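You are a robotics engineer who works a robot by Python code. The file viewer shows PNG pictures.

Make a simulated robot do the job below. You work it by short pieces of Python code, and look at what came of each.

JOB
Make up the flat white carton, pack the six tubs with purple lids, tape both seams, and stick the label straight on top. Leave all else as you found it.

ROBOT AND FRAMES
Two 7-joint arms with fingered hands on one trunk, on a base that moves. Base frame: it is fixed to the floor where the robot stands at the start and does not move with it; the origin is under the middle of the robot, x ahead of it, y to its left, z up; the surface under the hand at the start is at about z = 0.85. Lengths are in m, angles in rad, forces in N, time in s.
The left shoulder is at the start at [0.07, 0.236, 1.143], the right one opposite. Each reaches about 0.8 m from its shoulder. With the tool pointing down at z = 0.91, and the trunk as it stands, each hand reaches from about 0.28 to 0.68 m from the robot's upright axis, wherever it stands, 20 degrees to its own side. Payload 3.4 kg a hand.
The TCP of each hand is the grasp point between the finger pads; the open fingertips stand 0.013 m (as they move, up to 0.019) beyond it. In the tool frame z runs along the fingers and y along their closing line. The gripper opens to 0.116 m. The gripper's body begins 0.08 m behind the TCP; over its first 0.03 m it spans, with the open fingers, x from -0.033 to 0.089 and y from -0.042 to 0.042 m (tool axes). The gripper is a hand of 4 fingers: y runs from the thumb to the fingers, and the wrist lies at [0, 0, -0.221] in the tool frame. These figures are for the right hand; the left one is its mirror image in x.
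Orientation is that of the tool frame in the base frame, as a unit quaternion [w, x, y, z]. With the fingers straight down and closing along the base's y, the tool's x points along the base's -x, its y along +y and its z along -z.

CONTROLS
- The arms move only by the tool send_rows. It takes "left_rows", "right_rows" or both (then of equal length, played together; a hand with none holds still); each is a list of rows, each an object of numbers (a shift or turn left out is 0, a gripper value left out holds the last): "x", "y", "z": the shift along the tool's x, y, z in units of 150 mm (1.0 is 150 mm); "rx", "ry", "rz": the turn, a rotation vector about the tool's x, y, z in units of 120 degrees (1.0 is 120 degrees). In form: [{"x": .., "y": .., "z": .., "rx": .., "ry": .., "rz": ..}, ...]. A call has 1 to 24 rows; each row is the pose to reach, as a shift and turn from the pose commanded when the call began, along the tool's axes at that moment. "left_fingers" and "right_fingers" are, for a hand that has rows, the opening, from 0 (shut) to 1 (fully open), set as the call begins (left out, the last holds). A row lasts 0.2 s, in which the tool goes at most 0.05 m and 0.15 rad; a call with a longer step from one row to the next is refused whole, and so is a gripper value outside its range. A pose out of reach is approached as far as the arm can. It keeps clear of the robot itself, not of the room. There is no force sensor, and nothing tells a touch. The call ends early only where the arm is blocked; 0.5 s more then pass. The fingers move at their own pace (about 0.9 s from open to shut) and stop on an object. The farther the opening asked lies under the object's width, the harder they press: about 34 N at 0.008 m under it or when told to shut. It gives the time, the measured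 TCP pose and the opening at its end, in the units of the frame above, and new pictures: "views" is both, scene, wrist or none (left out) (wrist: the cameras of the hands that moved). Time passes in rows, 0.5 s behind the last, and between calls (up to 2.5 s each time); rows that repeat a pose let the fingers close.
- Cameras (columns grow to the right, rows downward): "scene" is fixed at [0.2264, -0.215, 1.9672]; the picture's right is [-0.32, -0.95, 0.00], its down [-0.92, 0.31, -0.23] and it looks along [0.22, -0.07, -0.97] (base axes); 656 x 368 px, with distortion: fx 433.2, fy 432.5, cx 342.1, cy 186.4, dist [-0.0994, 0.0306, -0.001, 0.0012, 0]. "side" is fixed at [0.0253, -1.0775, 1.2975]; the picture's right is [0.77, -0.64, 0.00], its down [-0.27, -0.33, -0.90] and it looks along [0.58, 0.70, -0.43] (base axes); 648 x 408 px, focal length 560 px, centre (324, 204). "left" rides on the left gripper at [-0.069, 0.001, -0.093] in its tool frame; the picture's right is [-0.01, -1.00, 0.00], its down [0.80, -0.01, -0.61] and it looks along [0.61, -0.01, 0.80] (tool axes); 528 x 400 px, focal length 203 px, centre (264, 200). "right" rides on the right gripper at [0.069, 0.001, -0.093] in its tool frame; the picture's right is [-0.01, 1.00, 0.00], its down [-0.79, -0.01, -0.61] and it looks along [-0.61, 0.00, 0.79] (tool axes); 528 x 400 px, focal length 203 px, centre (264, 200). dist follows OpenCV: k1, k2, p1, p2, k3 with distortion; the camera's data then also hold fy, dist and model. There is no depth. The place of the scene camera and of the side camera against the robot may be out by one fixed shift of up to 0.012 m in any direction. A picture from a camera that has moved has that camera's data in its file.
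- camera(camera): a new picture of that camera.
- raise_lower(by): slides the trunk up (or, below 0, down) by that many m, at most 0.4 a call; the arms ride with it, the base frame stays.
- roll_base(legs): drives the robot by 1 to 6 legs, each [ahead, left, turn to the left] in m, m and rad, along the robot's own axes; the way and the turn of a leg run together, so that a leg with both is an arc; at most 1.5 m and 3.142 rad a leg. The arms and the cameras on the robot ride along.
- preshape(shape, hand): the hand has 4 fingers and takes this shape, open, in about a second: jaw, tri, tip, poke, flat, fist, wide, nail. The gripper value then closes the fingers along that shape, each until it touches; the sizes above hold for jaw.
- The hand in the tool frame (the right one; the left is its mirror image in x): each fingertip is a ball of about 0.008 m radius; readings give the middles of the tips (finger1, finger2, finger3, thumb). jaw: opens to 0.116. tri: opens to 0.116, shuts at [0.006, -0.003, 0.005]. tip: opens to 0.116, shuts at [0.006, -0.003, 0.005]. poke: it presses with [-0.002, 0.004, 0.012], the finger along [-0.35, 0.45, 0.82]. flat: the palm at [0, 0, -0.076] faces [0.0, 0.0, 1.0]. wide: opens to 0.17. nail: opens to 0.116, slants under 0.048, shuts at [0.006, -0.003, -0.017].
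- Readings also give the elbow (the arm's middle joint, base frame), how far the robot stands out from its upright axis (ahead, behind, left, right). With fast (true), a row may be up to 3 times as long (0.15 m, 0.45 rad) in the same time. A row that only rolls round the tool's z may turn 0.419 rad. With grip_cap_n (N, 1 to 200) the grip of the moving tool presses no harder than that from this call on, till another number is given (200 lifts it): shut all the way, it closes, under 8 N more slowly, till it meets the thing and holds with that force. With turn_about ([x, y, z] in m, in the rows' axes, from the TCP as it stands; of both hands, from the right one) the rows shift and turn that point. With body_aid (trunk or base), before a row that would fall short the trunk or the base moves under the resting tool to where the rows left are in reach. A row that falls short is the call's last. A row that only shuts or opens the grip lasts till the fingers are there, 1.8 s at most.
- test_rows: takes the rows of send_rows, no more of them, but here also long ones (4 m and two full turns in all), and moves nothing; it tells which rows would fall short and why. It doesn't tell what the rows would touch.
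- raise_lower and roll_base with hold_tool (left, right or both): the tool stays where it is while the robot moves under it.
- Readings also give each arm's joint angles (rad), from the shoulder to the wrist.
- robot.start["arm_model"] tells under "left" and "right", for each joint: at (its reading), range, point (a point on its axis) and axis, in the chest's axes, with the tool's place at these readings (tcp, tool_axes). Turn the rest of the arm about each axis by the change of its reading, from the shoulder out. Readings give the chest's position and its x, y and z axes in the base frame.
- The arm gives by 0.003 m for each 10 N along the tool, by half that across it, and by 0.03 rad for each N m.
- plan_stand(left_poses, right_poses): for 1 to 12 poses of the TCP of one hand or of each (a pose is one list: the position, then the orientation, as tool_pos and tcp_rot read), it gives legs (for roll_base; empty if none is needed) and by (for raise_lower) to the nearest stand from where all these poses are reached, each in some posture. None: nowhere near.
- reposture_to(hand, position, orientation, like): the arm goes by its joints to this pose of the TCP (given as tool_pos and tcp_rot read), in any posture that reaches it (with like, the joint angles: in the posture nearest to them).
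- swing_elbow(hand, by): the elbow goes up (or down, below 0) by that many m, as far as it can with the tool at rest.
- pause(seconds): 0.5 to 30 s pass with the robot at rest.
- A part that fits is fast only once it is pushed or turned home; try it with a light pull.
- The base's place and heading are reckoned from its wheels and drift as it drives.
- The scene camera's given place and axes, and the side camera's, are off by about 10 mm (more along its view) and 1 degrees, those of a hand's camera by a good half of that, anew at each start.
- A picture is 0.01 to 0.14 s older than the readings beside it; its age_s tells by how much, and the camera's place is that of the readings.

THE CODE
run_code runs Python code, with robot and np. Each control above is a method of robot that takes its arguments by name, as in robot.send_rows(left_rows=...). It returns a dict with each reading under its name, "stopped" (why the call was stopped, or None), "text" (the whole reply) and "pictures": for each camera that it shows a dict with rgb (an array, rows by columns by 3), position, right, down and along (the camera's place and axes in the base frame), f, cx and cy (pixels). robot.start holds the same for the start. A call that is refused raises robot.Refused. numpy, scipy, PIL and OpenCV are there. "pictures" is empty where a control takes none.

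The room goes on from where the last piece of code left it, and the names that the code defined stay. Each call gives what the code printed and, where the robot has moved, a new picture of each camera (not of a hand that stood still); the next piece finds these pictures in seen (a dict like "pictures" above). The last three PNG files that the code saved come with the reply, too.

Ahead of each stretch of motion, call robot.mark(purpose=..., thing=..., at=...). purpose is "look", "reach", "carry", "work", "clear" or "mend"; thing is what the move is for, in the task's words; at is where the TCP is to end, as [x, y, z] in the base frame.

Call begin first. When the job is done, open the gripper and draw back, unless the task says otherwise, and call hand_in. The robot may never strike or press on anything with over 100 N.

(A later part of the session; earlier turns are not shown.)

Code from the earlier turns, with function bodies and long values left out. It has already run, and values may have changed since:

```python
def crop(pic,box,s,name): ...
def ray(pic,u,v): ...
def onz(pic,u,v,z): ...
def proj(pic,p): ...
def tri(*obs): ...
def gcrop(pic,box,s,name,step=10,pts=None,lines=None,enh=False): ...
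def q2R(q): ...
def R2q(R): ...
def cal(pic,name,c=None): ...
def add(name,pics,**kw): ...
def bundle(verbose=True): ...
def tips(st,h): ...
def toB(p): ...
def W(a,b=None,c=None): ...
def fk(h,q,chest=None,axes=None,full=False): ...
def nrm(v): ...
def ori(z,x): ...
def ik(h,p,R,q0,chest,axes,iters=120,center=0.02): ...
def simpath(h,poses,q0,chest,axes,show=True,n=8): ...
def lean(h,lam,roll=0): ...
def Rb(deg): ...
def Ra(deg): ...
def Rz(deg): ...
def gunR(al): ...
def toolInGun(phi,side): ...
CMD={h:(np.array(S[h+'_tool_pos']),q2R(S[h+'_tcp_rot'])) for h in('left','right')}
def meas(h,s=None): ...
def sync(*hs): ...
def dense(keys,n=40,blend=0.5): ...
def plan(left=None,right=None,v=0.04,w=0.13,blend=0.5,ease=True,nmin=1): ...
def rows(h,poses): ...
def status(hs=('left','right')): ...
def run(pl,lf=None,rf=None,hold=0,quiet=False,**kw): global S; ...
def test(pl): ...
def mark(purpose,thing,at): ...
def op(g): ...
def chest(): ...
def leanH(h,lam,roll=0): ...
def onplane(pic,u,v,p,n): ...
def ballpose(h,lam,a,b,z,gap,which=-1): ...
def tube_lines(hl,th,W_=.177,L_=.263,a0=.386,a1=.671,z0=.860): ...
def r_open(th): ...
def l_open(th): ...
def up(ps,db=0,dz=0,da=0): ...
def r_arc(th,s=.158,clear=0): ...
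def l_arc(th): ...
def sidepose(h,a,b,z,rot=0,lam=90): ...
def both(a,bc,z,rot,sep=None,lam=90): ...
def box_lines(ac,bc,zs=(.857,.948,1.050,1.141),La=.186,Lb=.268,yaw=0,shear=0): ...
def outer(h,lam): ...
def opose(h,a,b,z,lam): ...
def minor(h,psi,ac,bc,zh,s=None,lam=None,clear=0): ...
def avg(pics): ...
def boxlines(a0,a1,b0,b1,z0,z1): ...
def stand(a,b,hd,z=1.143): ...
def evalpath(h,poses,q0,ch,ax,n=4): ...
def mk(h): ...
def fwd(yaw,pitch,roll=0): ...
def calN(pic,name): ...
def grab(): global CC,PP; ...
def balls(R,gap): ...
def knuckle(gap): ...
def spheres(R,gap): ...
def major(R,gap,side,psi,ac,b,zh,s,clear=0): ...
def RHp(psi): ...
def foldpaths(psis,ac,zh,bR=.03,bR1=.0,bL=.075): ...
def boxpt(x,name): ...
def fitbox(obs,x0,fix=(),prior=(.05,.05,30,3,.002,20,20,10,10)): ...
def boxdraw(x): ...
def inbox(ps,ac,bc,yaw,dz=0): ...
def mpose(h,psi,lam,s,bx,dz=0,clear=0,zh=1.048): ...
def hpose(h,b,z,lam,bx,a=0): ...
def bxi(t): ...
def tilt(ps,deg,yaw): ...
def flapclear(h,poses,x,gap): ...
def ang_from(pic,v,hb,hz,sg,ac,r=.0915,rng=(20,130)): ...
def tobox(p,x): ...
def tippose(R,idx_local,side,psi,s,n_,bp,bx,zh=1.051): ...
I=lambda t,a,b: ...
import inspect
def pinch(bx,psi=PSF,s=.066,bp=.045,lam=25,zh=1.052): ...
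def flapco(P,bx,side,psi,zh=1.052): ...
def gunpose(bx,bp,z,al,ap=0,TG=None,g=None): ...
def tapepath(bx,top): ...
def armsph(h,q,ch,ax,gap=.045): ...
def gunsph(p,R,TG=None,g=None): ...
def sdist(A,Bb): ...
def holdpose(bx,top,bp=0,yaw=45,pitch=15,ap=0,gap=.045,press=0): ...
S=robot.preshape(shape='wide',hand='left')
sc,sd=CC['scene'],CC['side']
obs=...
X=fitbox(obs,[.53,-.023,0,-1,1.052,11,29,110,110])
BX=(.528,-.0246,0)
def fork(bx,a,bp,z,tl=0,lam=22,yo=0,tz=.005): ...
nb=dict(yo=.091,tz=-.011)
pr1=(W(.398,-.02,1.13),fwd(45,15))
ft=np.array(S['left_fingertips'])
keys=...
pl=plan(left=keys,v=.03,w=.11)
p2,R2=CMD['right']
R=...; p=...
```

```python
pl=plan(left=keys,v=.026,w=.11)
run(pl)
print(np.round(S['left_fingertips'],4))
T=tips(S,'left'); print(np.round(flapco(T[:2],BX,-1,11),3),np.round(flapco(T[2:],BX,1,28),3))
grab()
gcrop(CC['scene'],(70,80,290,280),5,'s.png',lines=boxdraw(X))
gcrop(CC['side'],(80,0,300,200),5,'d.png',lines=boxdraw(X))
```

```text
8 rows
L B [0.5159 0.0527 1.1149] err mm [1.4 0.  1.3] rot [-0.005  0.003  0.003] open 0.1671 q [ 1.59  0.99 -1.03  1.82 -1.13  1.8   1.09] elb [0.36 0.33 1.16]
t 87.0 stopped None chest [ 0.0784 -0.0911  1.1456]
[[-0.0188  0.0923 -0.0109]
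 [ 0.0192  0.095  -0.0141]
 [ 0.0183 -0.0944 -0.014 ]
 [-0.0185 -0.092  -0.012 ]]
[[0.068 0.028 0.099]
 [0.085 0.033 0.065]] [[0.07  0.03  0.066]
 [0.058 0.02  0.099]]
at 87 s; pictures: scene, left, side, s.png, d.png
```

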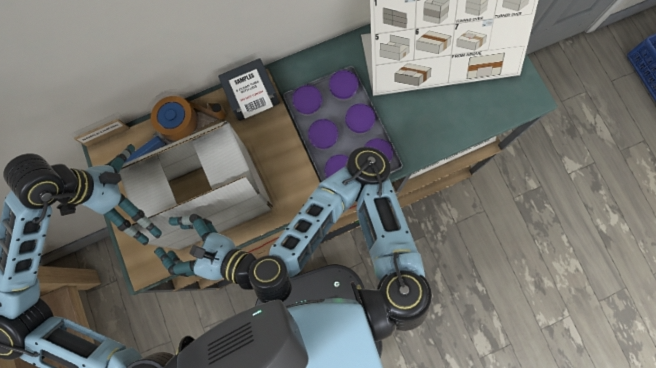

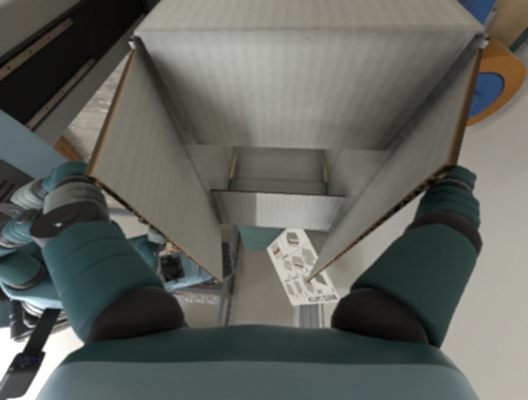

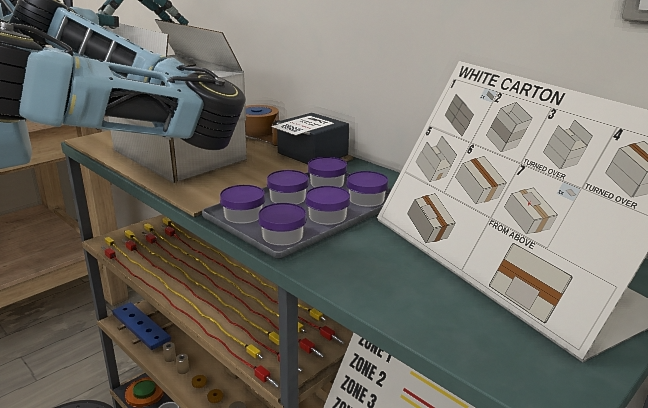

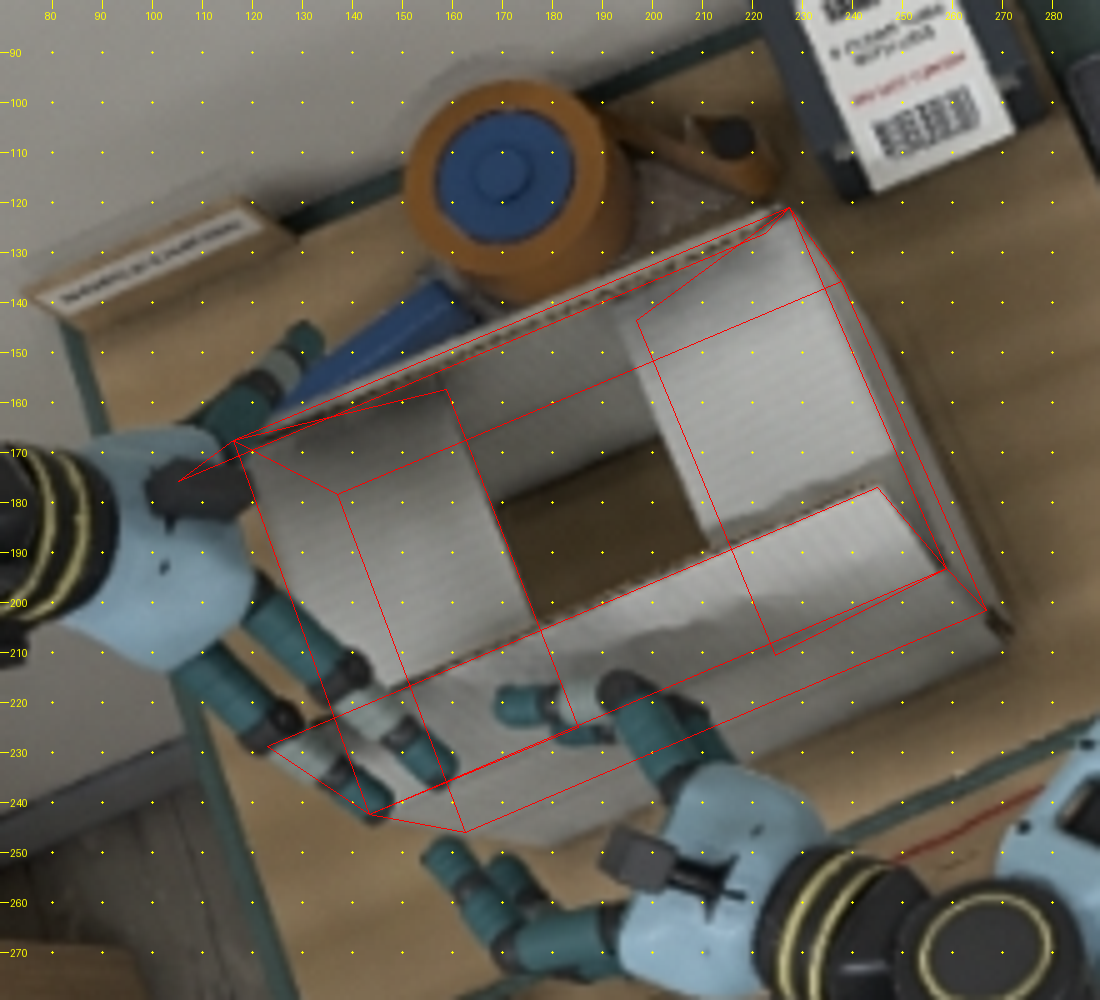

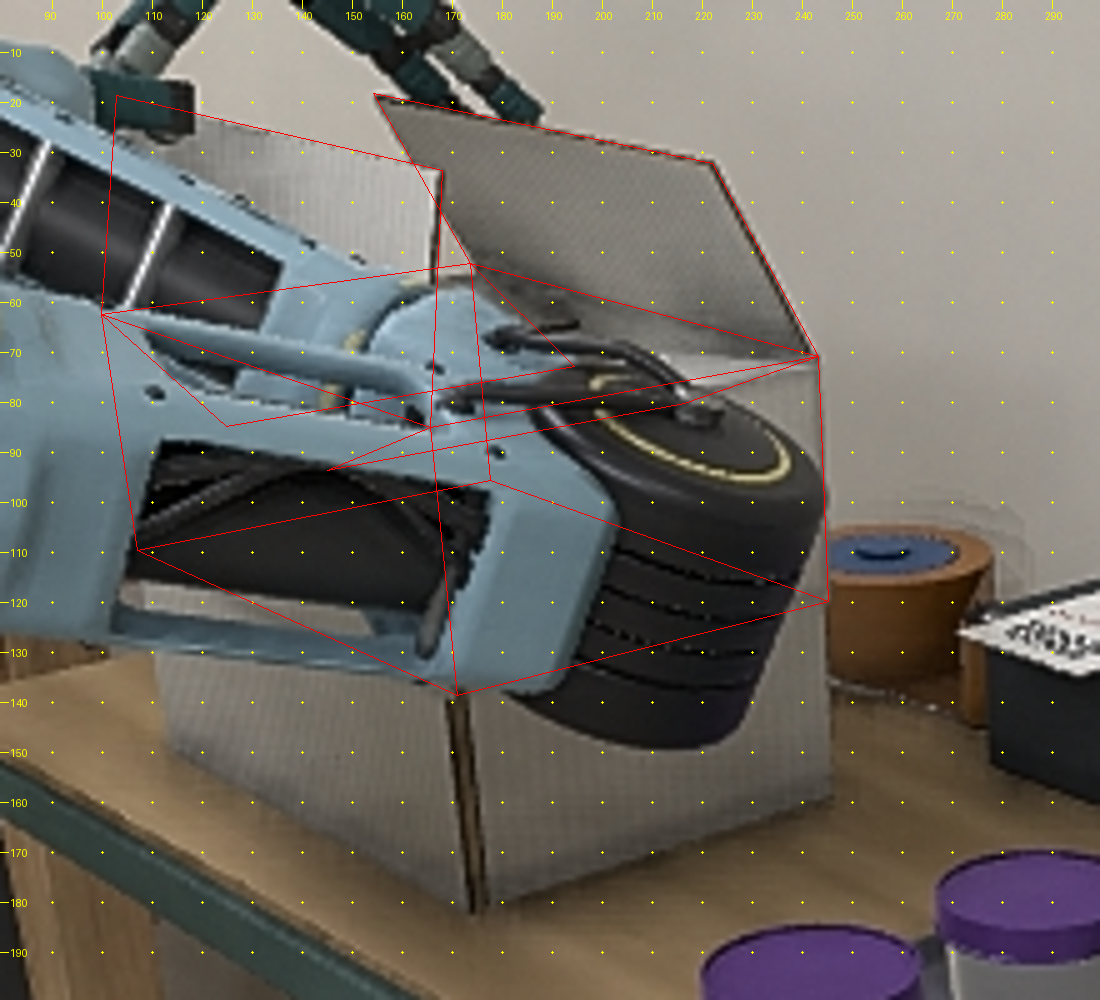

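```python
mark('work','long flaps of the carton (fold them in)',fork(BX,0,.097,1.062)[0])
pl=plan(left=[fork(BX,-.012,.098,1.10,3),fork(BX,-.006,.097,1.083,1.5)],v=.005,w=.05)
run(pl,lf=.07/.17)
print(np.round(S['left_fingertips'],4))
grab()
Xn=np.array(X); Xn[5:7]=(60,65)
gcrop(CC['scene'],(70,80,290,280),5,'s.png',lines=boxdraw(Xn))
gcrop(CC['side'],(80,0,300,200),5,'d.png',lines=boxdraw(Xn))
```

```text
6 rows
L B [0.5214 0.0582 1.1001] err mm [-0.9  1.5  5.4] rot [-0.007 -0.    -0.001] open 0.1075 q [ 1.55  1.03 -1.04  1.86 -1.18  1.75  1.05] elb [0.35 0.34 1.16]
t 88.8 stopped None chest [ 0.0756 -0.0913  1.1448]
[[-0.0194  0.0622  0.0044]
 [ 0.019   0.0545  0.0067]
 [ 0.0182 -0.051   0.0071]
 [-0.0178 -0.0664  0.0027]]
at 89 s; pictures: scene, left, side, s.png, d.png
```

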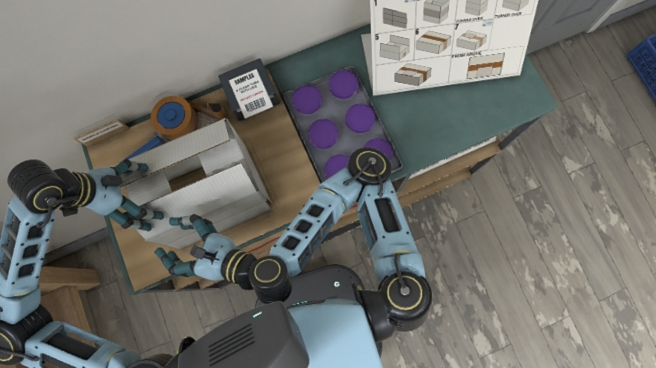

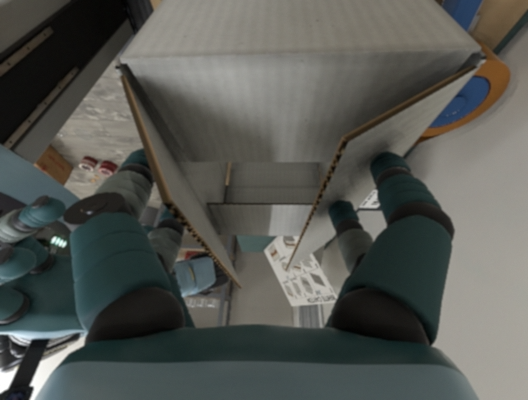

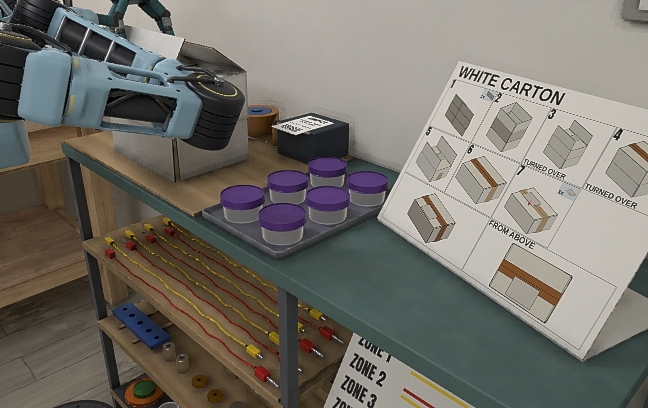

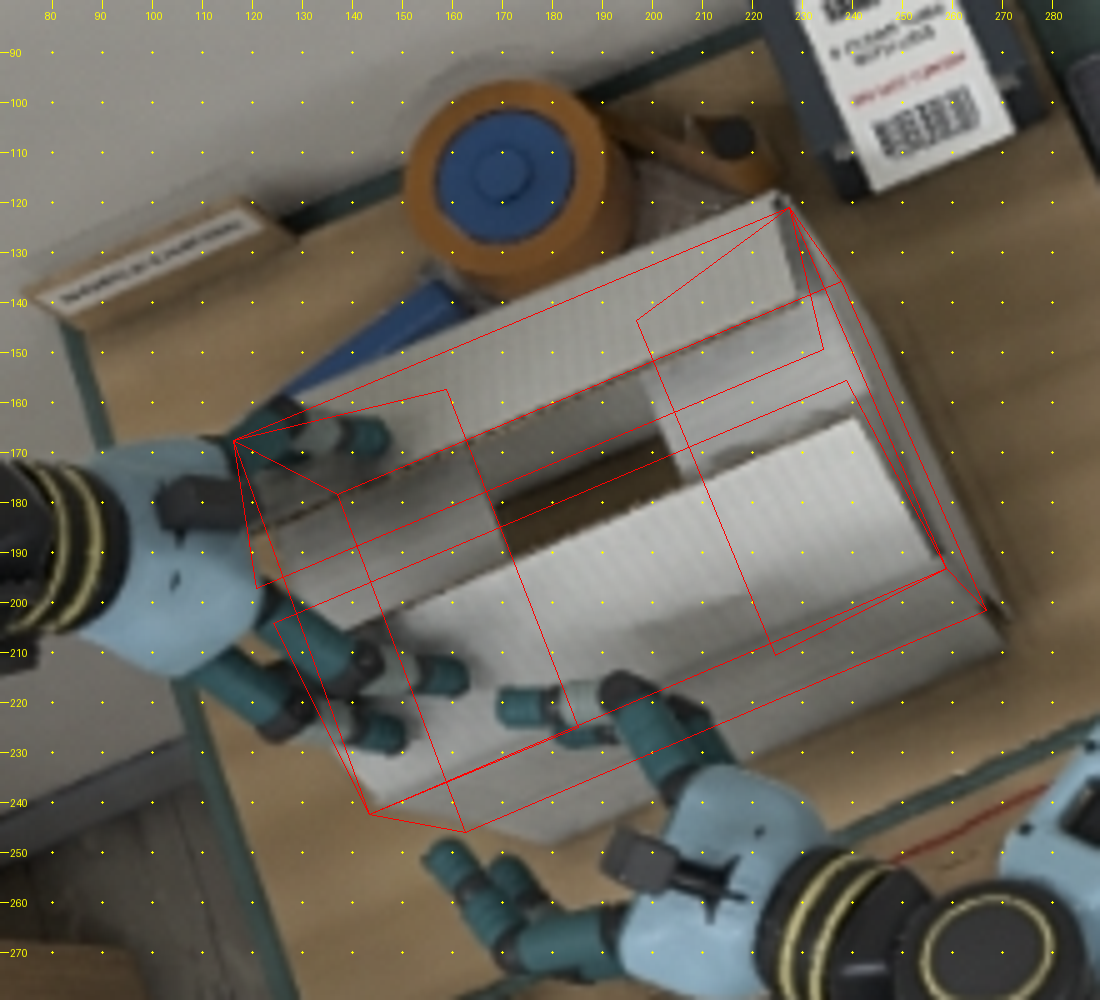

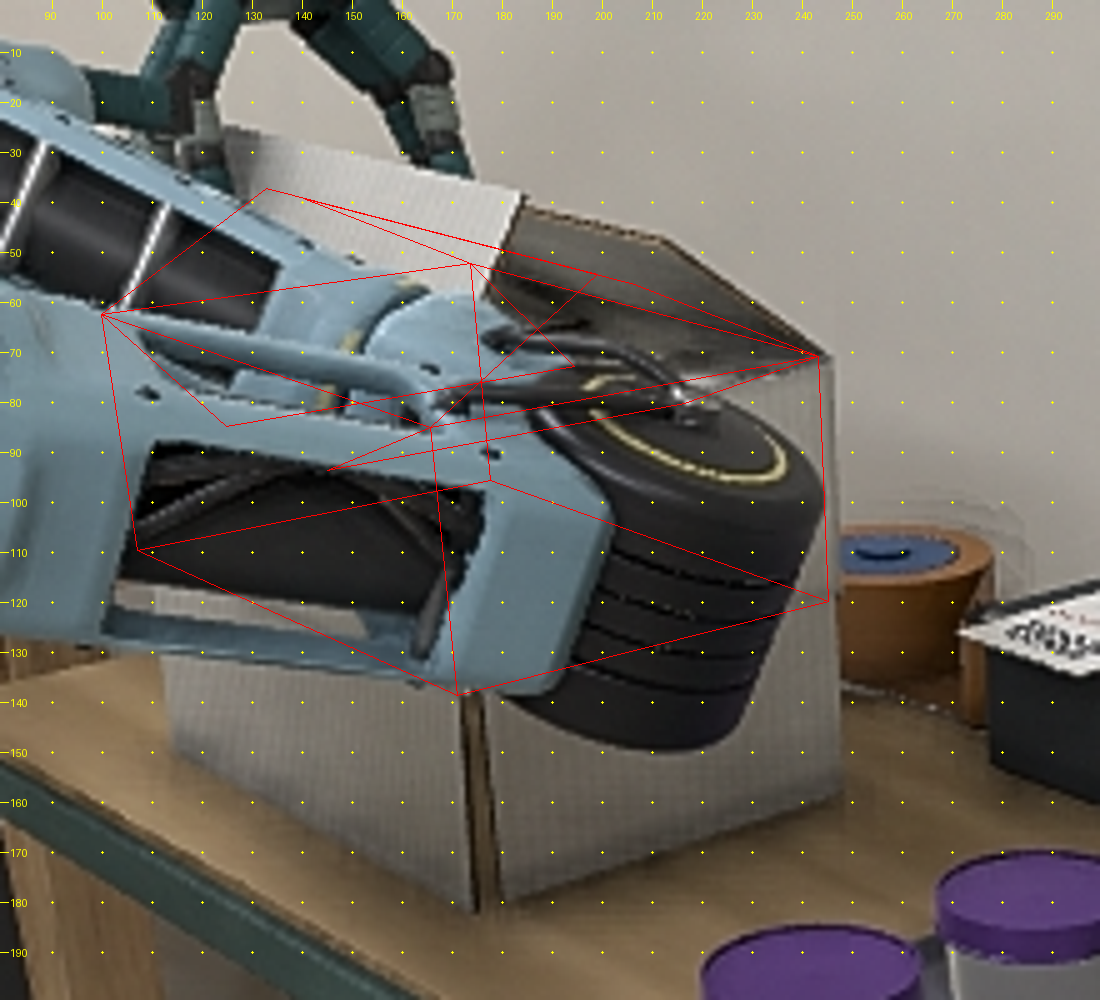

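```python
T=tips(S,'left'); print(np.round(np.array([toB(t) for t in T])-[BX[0],BX[1],0],4))
BX=(.531,-.0246,0)
pl=plan(left=[fork(BX,-.003,.097,1.074,.5)],v=.004,w=.05,nmin=3)
run(pl,lf=.07/.17,grip_cap_n=200)
T=tips(S,'left'); print(np.round(np.array([toB(t) for t in T])-[BX[0],BX[1],0],4))
grab()
Xn=np.array(X); Xn[0]=.531; Xn[5:7]=(60,65)
gcrop(CC['scene'],(70,80,290,280),5,'s.png',lines=boxdraw(Xn))
gcrop(CC['side'],(80,0,300,200),5,'d.png',lines=boxdraw(Xn))
```

```text
[[-0.0691  0.0992  1.0903]
 [-0.0611  0.0628  1.1026]
 [ 0.0443  0.0632  1.0991]
 [ 0.0595  0.0981  1.0891]]
4 rows
L B [0.5262 0.0571 1.0914] err mm [-1.9  0.5  5.6] rot [-0.003  0.    -0.005] open 0.1173 q [ 1.54  1.03 -1.04  1.86 -1.21  1.73  1.02] elb [0.35 0.34 1.16]
t 90.4 stopped None chest [ 0.0765 -0.0922  1.1457]
[[-0.0708  0.0989  1.0813]
 [-0.0632  0.0623  1.0938]
 [ 0.048   0.0613  1.0915]
 [ 0.0639  0.0971  1.082 ]]
at 90 s; pictures: scene, left, side, s.png, d.png
```

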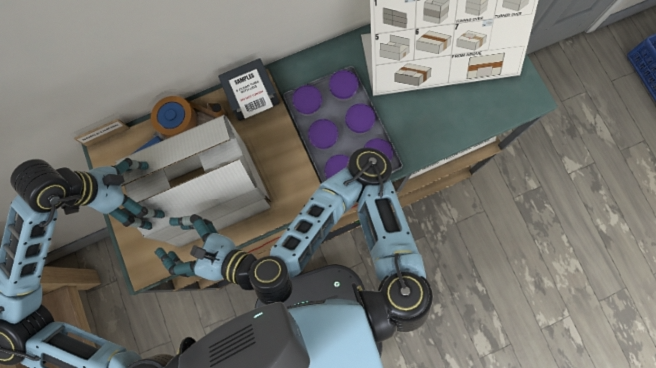

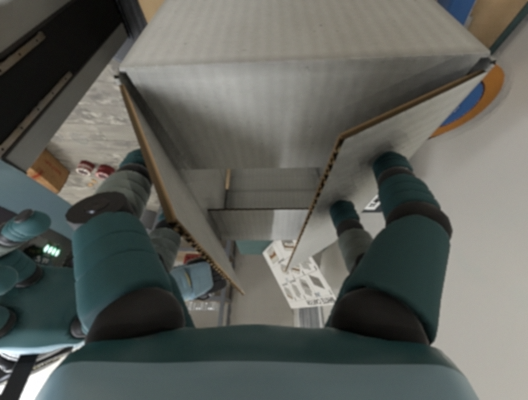

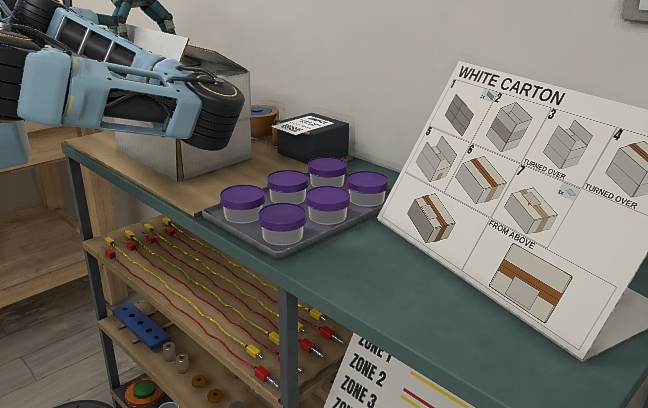

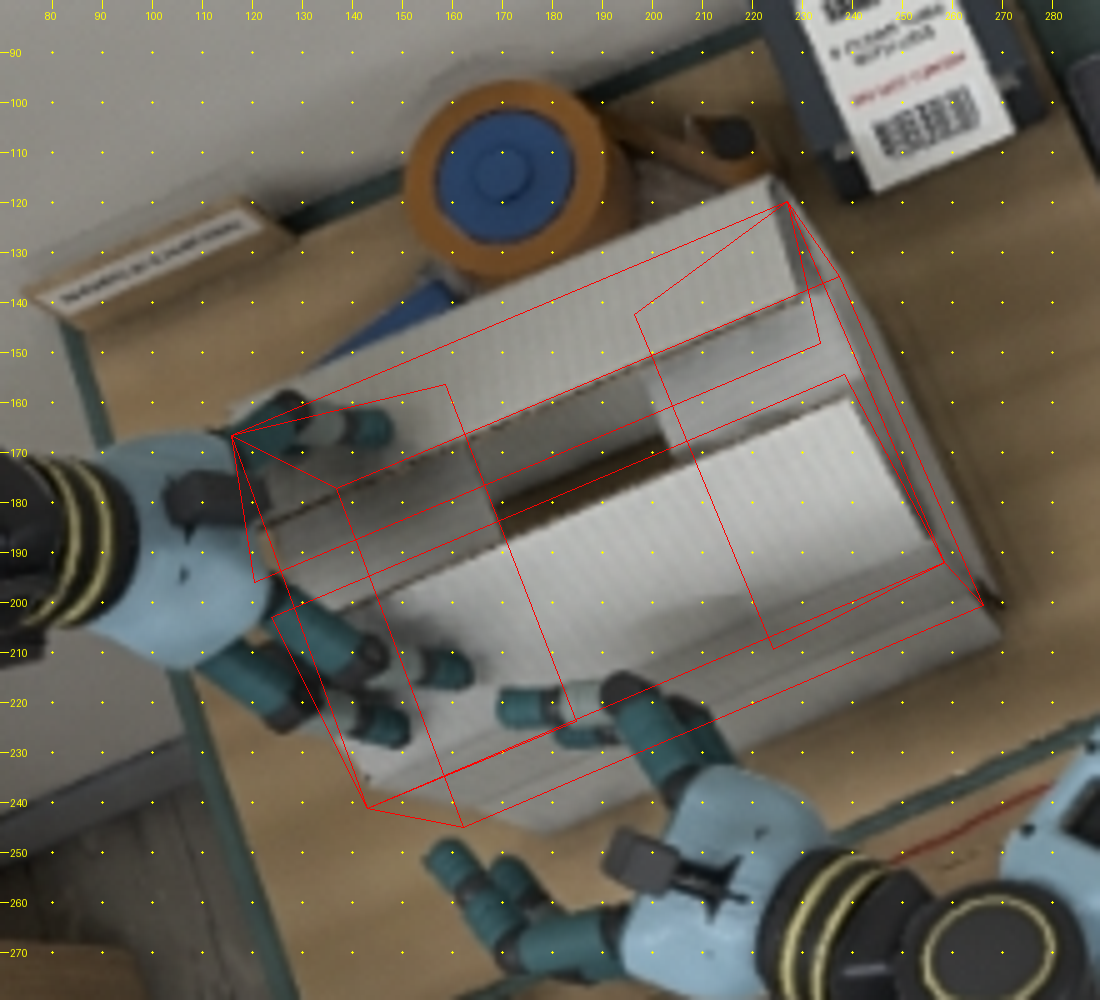

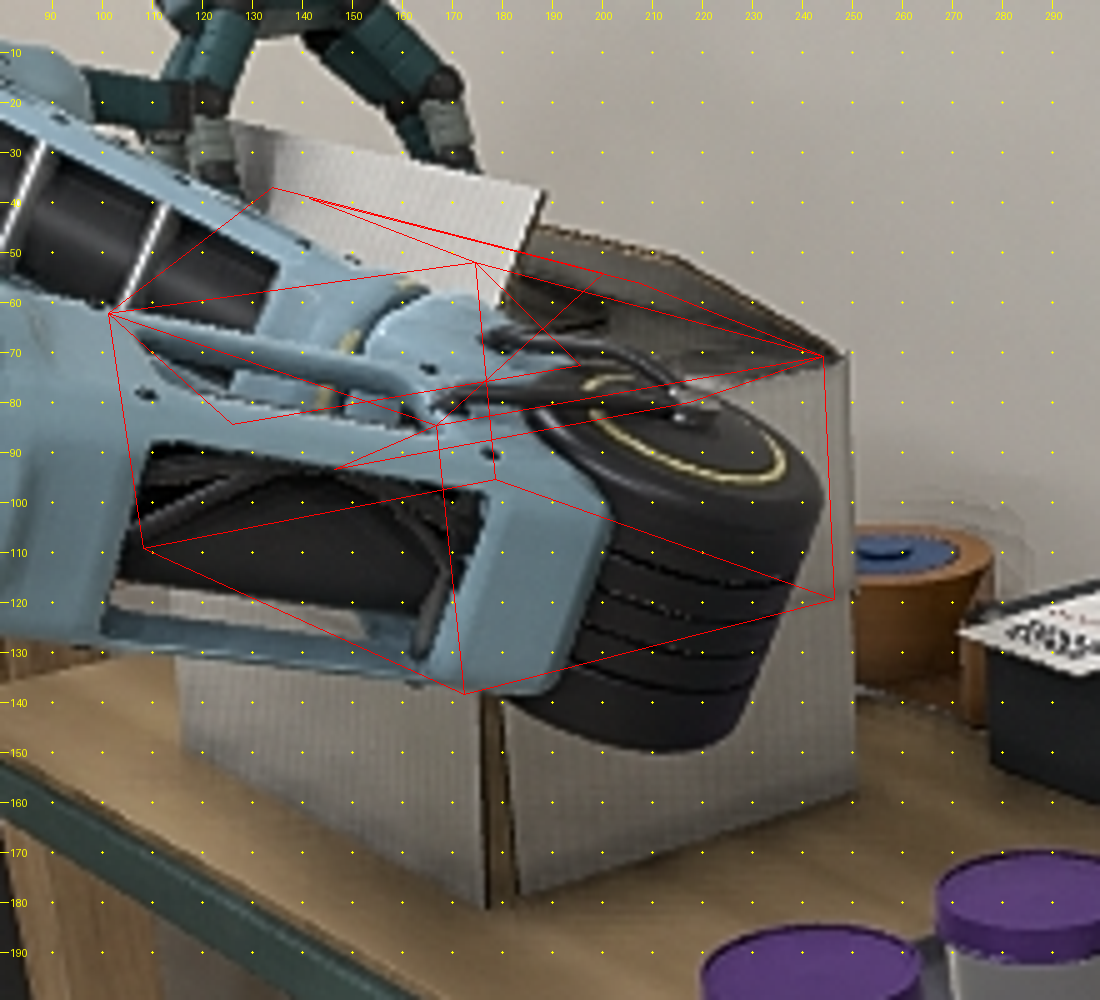

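```python
sc,sd=CC['scene'],CC['side']
obs=[(sc,'hFR',224.5,114.5),(sc,'tNR',239,158),(sc,'tFR',229.5,138.5),(sc,'hNR',256.5,187.5),(sc,'hNL',141,236),(sd,'tNR',188,37.5),(sd,'tFR',215,51),(sd,'hFR',249,70.5),(CC['left'],'hNL',117,75),(CC['left'],'hFL',495,58),(CC['left'],'tNL',171,222),(CC['left'],'tFL',339,136),(CC['left'],'tNR',244,293),(CC['left'],'tFR',288,271)]
X=fitbox(obs,[.54,-.023,1,-1,1.052,33,55,110,110])
gcrop(CC['left'],(60,20,528,330),2.5,'h.png',step=20,lines=boxdraw(X))
BX=(X[0],X[1],X[2]+X[3])
Rr=fwd(45,15)
def nearp(psi,bx,s=.070,bp=.010,clear=0,R=Rr,zh=1.052): return inbox(major(R,.045,-1,psi,0,bp,zh,s,clear),*bx)
rk=[nearp(X[5],BX,.066,clear=.004),nearp(48,BX,.068),nearp(62,BX),nearp(76,BX,.072),nearp(89,BX,.074)]
for k in rk: print(toB(k[0]))
lk=[CMD['left'],fork((.531,-.0246,0),-.002,.097,1.073,.3),fork((.531,-.0246,0),-.002,.097,1.069,0),fork((.531,-.0246,0),-.002,.097,1.064,0),fork((.531,-.0246,0),-.002,.097,1.061,0)]
pl=plan(left=lk,right=rk,v=.015,w=.08)
for (p,R),(p2,R2) in zip(pl['left'],pl['right']):
    o,r=spheres(R2,.045); o1,r1=spheres(R,.10)
    print(sdist((o1+p,r1),(o+p2,r)))
r=test(pl)
```

```text
box [  0.5436  -0.027    2.6854  -2.2936   1.0523  29.1236  59.0009 110.     110.    ] res px [ 0.6 -0.   1.  -0.1  0.8  0.7  1.4 -2.1  2.1 -0.7  2.5 -0.4  0.4 -0.2  0.8 -0.7  0.  -1.1  0.  -0.3  0.  -0.1 -0.1  0.1 -0.2  3.6 -3.6  1.3]
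[ 0.4525 -0.0177  1.1361]
[ 0.4764 -0.0175  1.1246]
[ 0.4897 -0.0174  1.1133]
[ 0.5    -0.0173  1.0988]
[ 0.5064 -0.0173  1.0829]
(0.046, 0, 12)
(0.047, 0, 12)
(0.044, 5, 6)
(0.041, 5, 6)
(0.038, 5, 6)
(0.03, 1, 18)
(0.023, 0, 18)
(0.019, 0, 18)
(0.018, 0, 18)
(0.02, 0, 18)
(0.022, 0, 19)
11 rows: every row is in reach
left fingertips at the last pose, as now bent (base frame): [[0.454, 0.117, 1.063], [0.466, 0.082, 1.075], [0.576, 0.092, 1.074], [0.589, 0.13, 1.065]]
right fingertips at the last pose, as now bent (base frame): [[0.536, 0.019, 1.101], [0.531, 0.012, 1.064], [0.482, 0.051, 1.064], [0.489, 0.058, 1.101]]
at 90 s; pictures: scene, side, h.png
```

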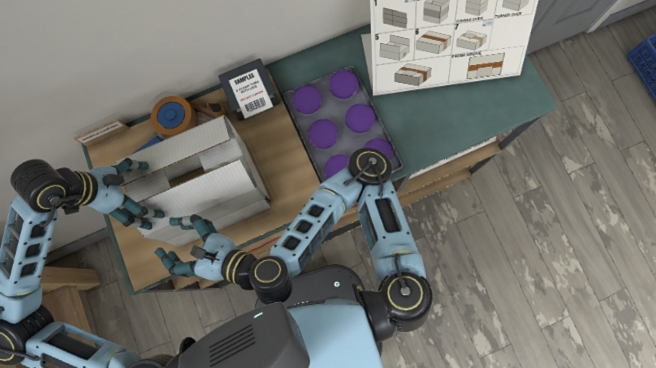

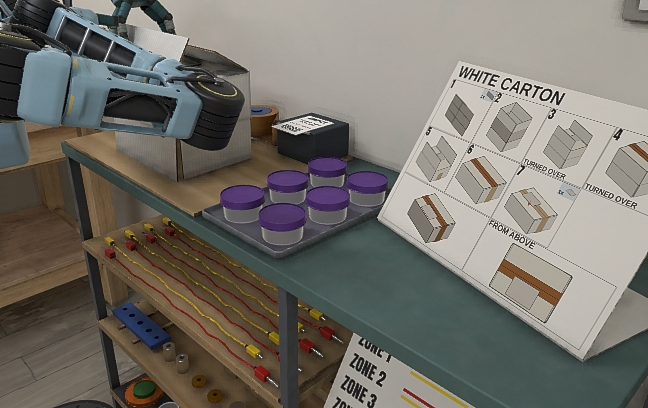

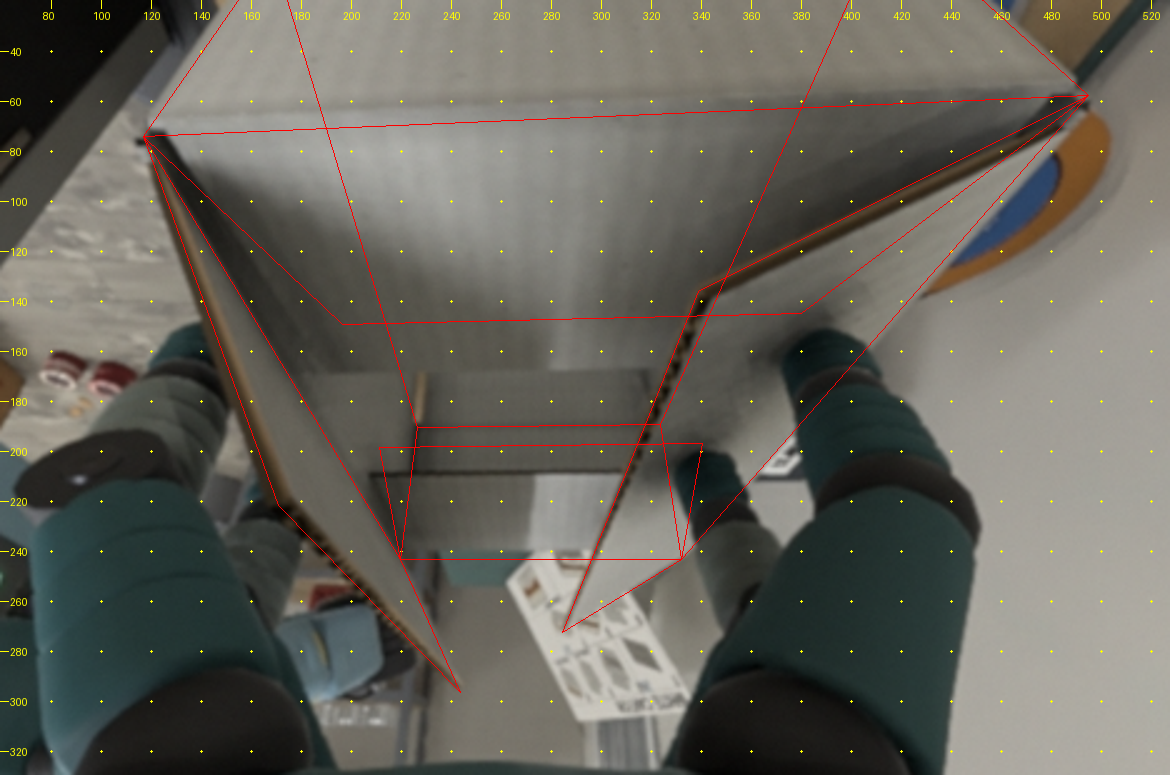

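```python
LB=(.534,-.0246,0)
lk=[CMD['left'],fork(LB,-.004,.097,1.074,.3),fork(LB,-.003,.097,1.072,0),fork(LB,-.002,.097,1.068,0)]
pl=plan(left=lk,right=rk[:4],v=.015,w=.08)
mark('work','long flaps of the carton (fold them in)',rk[-1][0])
run(pl)
T=tips(S,'left'); print(np.round(np.array([toB(t) for t in T])-[BX[0],BX[1],0],4))
T=tips(S,'right'); print(np.round(np.array([toB(t) for t in T])-[BX[0],BX[1],0],4))
grab()
Xn=np.array(X); Xn[5:7]=(76,76)
gcrop(CC['scene'],(70,80,290,280),5,'s.png',lines=boxdraw(Xn))
gcrop(CC['side'],(80,0,300,200),5,'d.png',lines=boxdraw(Xn))
```

```text
10 rows
L B [0.5313 0.0574 1.0854] err mm [-0.7  0.8  5.6] rot [ 0.002 -0.008 -0.004] open 0.0782 q [ 1.52  1.03 -1.05  1.87 -1.23  1.71  1.01] elb [0.35 0.34 1.15]
R B [ 0.5012 -0.0171  1.1005] err mm [1.2 0.2 1.7] rot [-0.003 -0.001 -0.002] open 0.0459 q [ 1.13  0.46 -1.18  2.34 -2.75  1.09 -0.63] elb [ 0.35 -0.45  1.05]
t 93.0 stopped None chest [ 0.0757 -0.0915  1.1455]
[[-0.0587  0.099   1.0722]
 [-0.042   0.0652  1.0875]
 [ 0.0174  0.0654  1.0891]
 [ 0.041   0.0983  1.0729]]
[[-0.0142 -0.0063  1.1175]
 [-0.0176 -0.0135  1.0801]
 [-0.0642  0.0317  1.0808]
 [-0.0566  0.0376  1.1175]]
at 94 s; pictures: scene, right, left, side, s.png, d.png
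```

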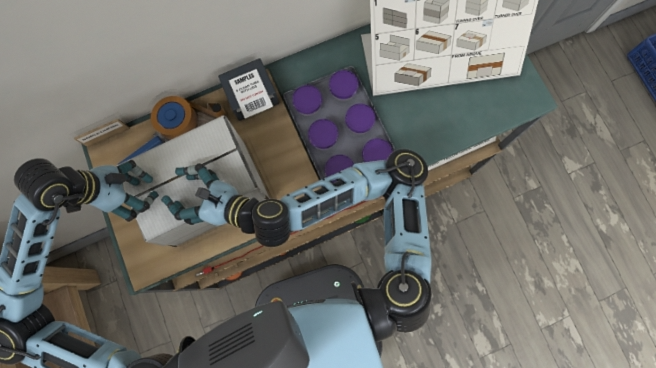

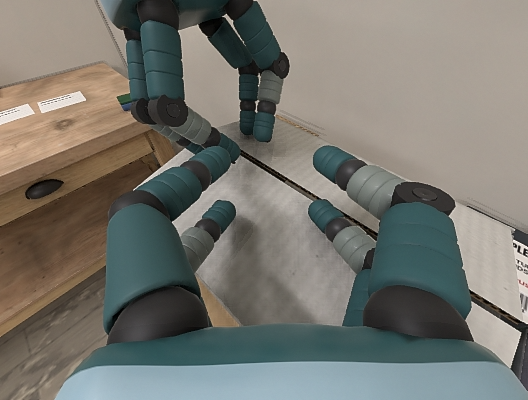

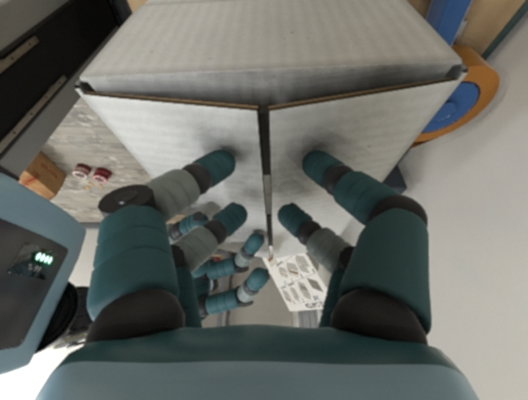

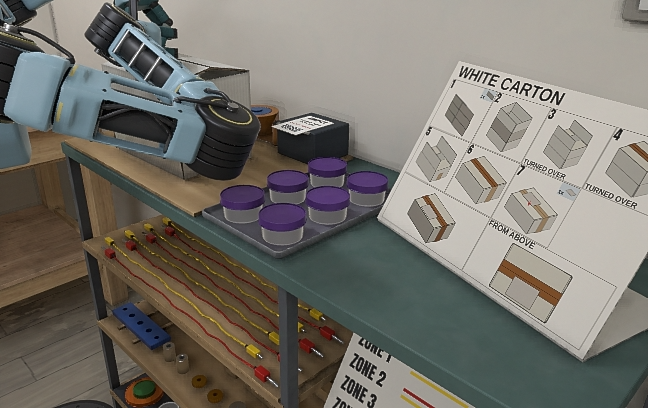

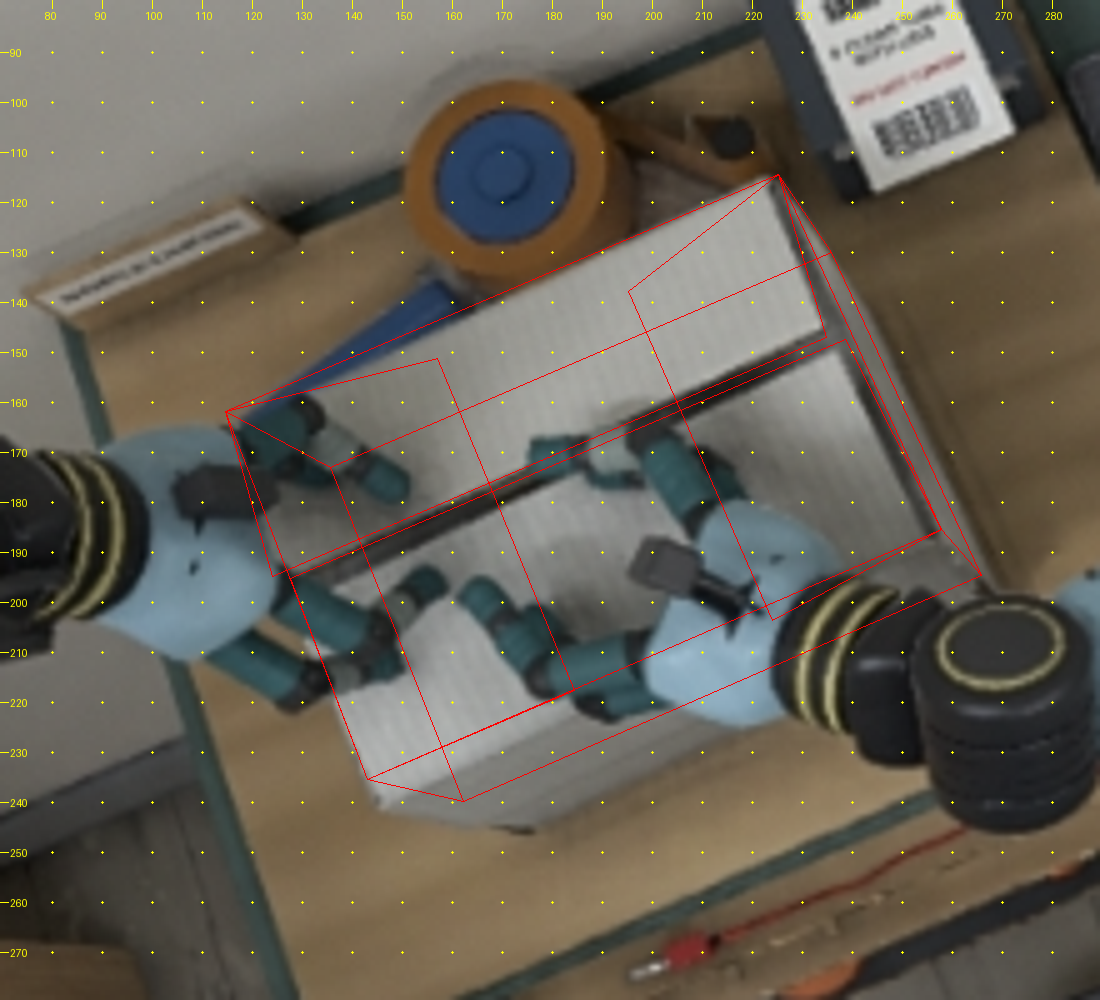

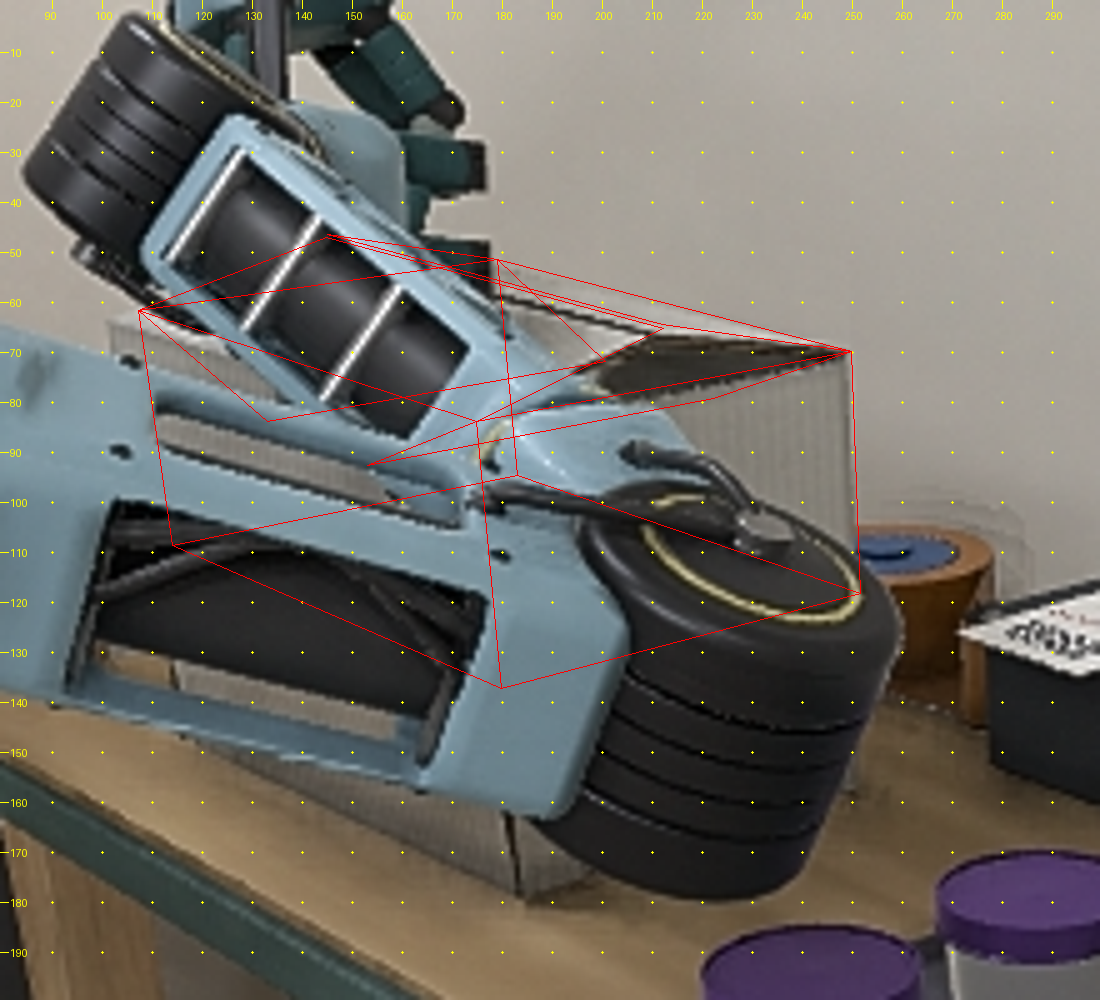

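```python
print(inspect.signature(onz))
for pic,pts in((CC['scene'],[(236,147.8),(205,162),(160,182.5),(138,193)]),(CC['left'],[(264,107),(266,170),(269,245)]),(CC['right'],[(248,157),(300,189),(490,305),(525,327)])):
    print([np.round(toB(onz(pic,u,v,1.073)),4) for u,v in pts])
gcrop(CC['right'],(150,60,528,360),3,'h.png',step=20)
gcrop(CC['left'],(60,20,528,330),2.5,'s.png',step=20)
```

```text
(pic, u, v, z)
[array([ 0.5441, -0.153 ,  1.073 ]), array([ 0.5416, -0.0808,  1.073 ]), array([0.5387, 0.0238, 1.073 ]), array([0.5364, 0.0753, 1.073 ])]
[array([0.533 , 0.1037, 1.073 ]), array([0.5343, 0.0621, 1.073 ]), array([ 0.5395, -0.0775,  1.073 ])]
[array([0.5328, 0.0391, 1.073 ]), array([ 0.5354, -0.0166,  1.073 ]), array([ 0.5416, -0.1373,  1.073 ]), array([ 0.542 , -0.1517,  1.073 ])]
at 94 s; pictures: h.png, s.png
```

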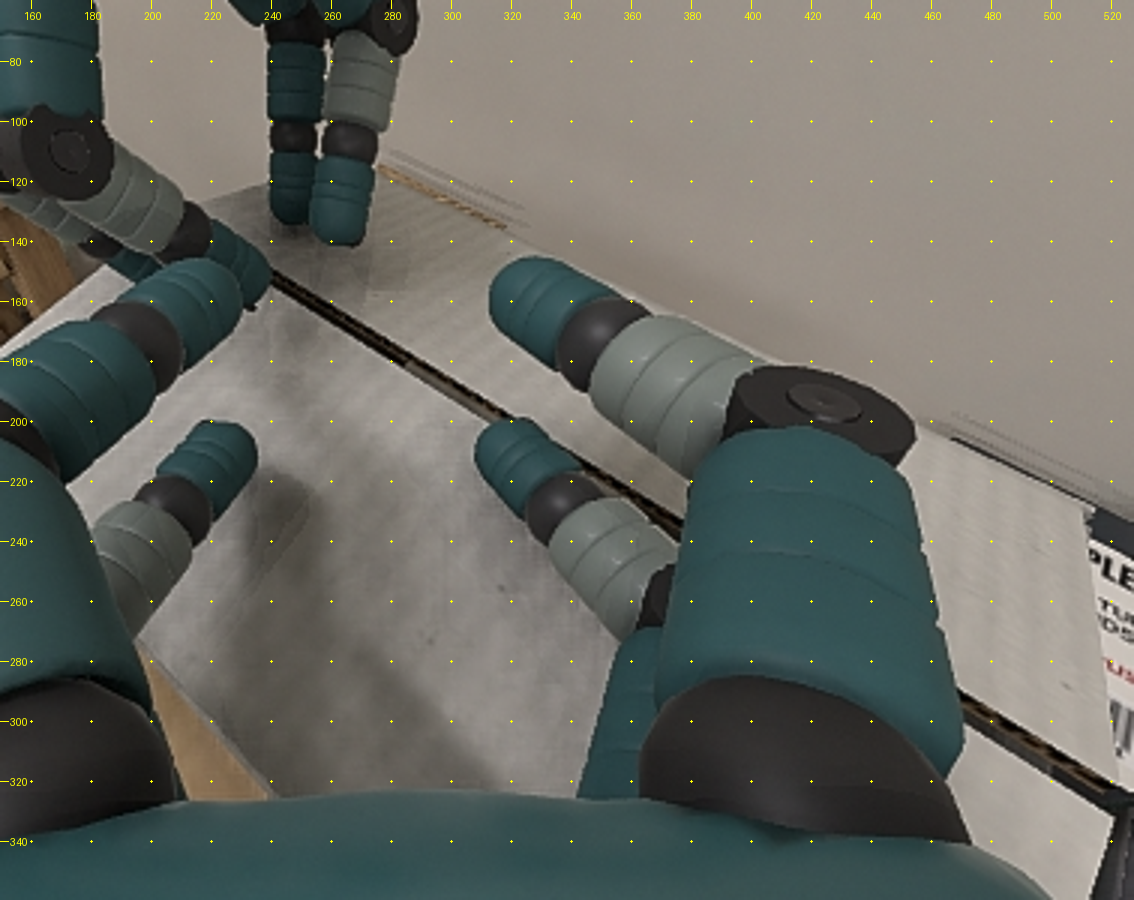

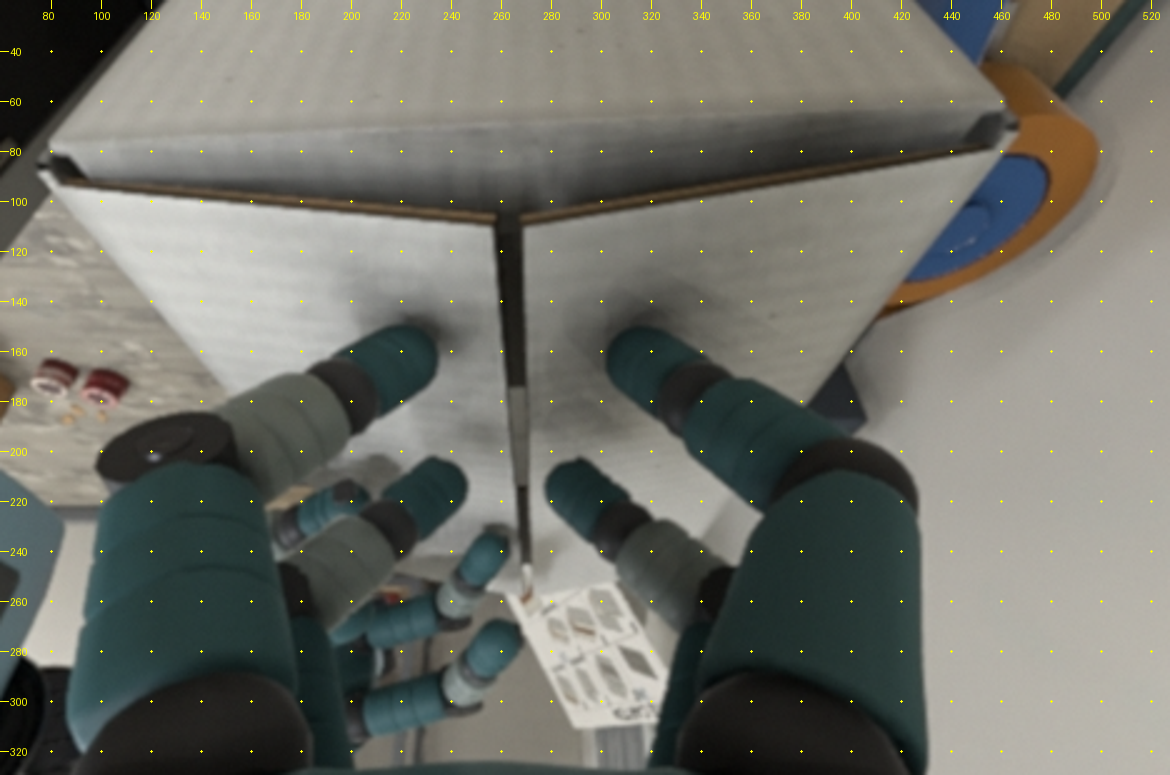

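```python
BX=(.538,-.026,2.2); TOP=1.054
hp=holdpose(BX,TOP,.016,press=.001)
lk=[fork(LB,-.002,.097,1.063,0),fork(LB,-.002,.097,1.059,0),fork(LB,-.002,.097,1.058,0)]
rk=[(hp[0]+W(-.018,-.002,.014),hp[1]),up(hp,dz=.008),hp]
pl=plan(left=lk,right=rk,v=.012,w=.08)
mark('work','long flaps of the carton (hold them shut)',hp[0])
run(pl)
T=tips(S,'left'); print(np.round(np.array([toB(t) for t in T])-[BX[0],BX[1],0],4))
T=tips(S,'right'); print(np.round(np.array([toB(t) for t in T])-[BX[0],BX[1],0],4))
grab()
Xn=np.array(X); Xn[:3]=(.538,-.026,3.5); Xn[3]=-1.3; Xn[5:7]=(90,90)
gcrop(CC['scene'],(70,80,290,280),5,'s.png',lines=boxdraw(Xn))
gcrop(CC['left'],(40,0,528,330),2.5,'h.png',step=20,lines=boxdraw(Xn))
```

```text
5 rows
L B [0.531  0.0576 1.0751] err mm [-1.   0.9  5.3] rot [ 0.005 -0.002 -0.003] open 0.0625 q [ 1.5   1.04 -1.06  1.88 -1.24  1.7   1.01] elb [0.35 0.34 1.15]
R B [ 0.5383 -0.01    1.0818] err mm [ 0.9 -0.1  1.2] rot [-0.001  0.002 -0.003] open 0.0448 q [ 1.12  0.46 -1.2   2.19 -2.72  0.92 -0.71] elb [ 0.35 -0.45  1.04]
t 95.3 stopped None chest [ 0.0756 -0.0917  1.1455]
[[-0.0448  0.0997  1.0649]
 [-0.0482  0.0641  1.0776]
 [ 0.033   0.0644  1.0777]
 [ 0.0327  0.0984  1.0645]]
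[[ 0.0291  0.0006  1.0987]
 [ 0.0226 -0.0055  1.0623]
 [-0.0221  0.0371  1.0622]
 [-0.0146  0.0432  1.0989]]
at 95 s; pictures: scene, right, left, side, s.png, h.png
```

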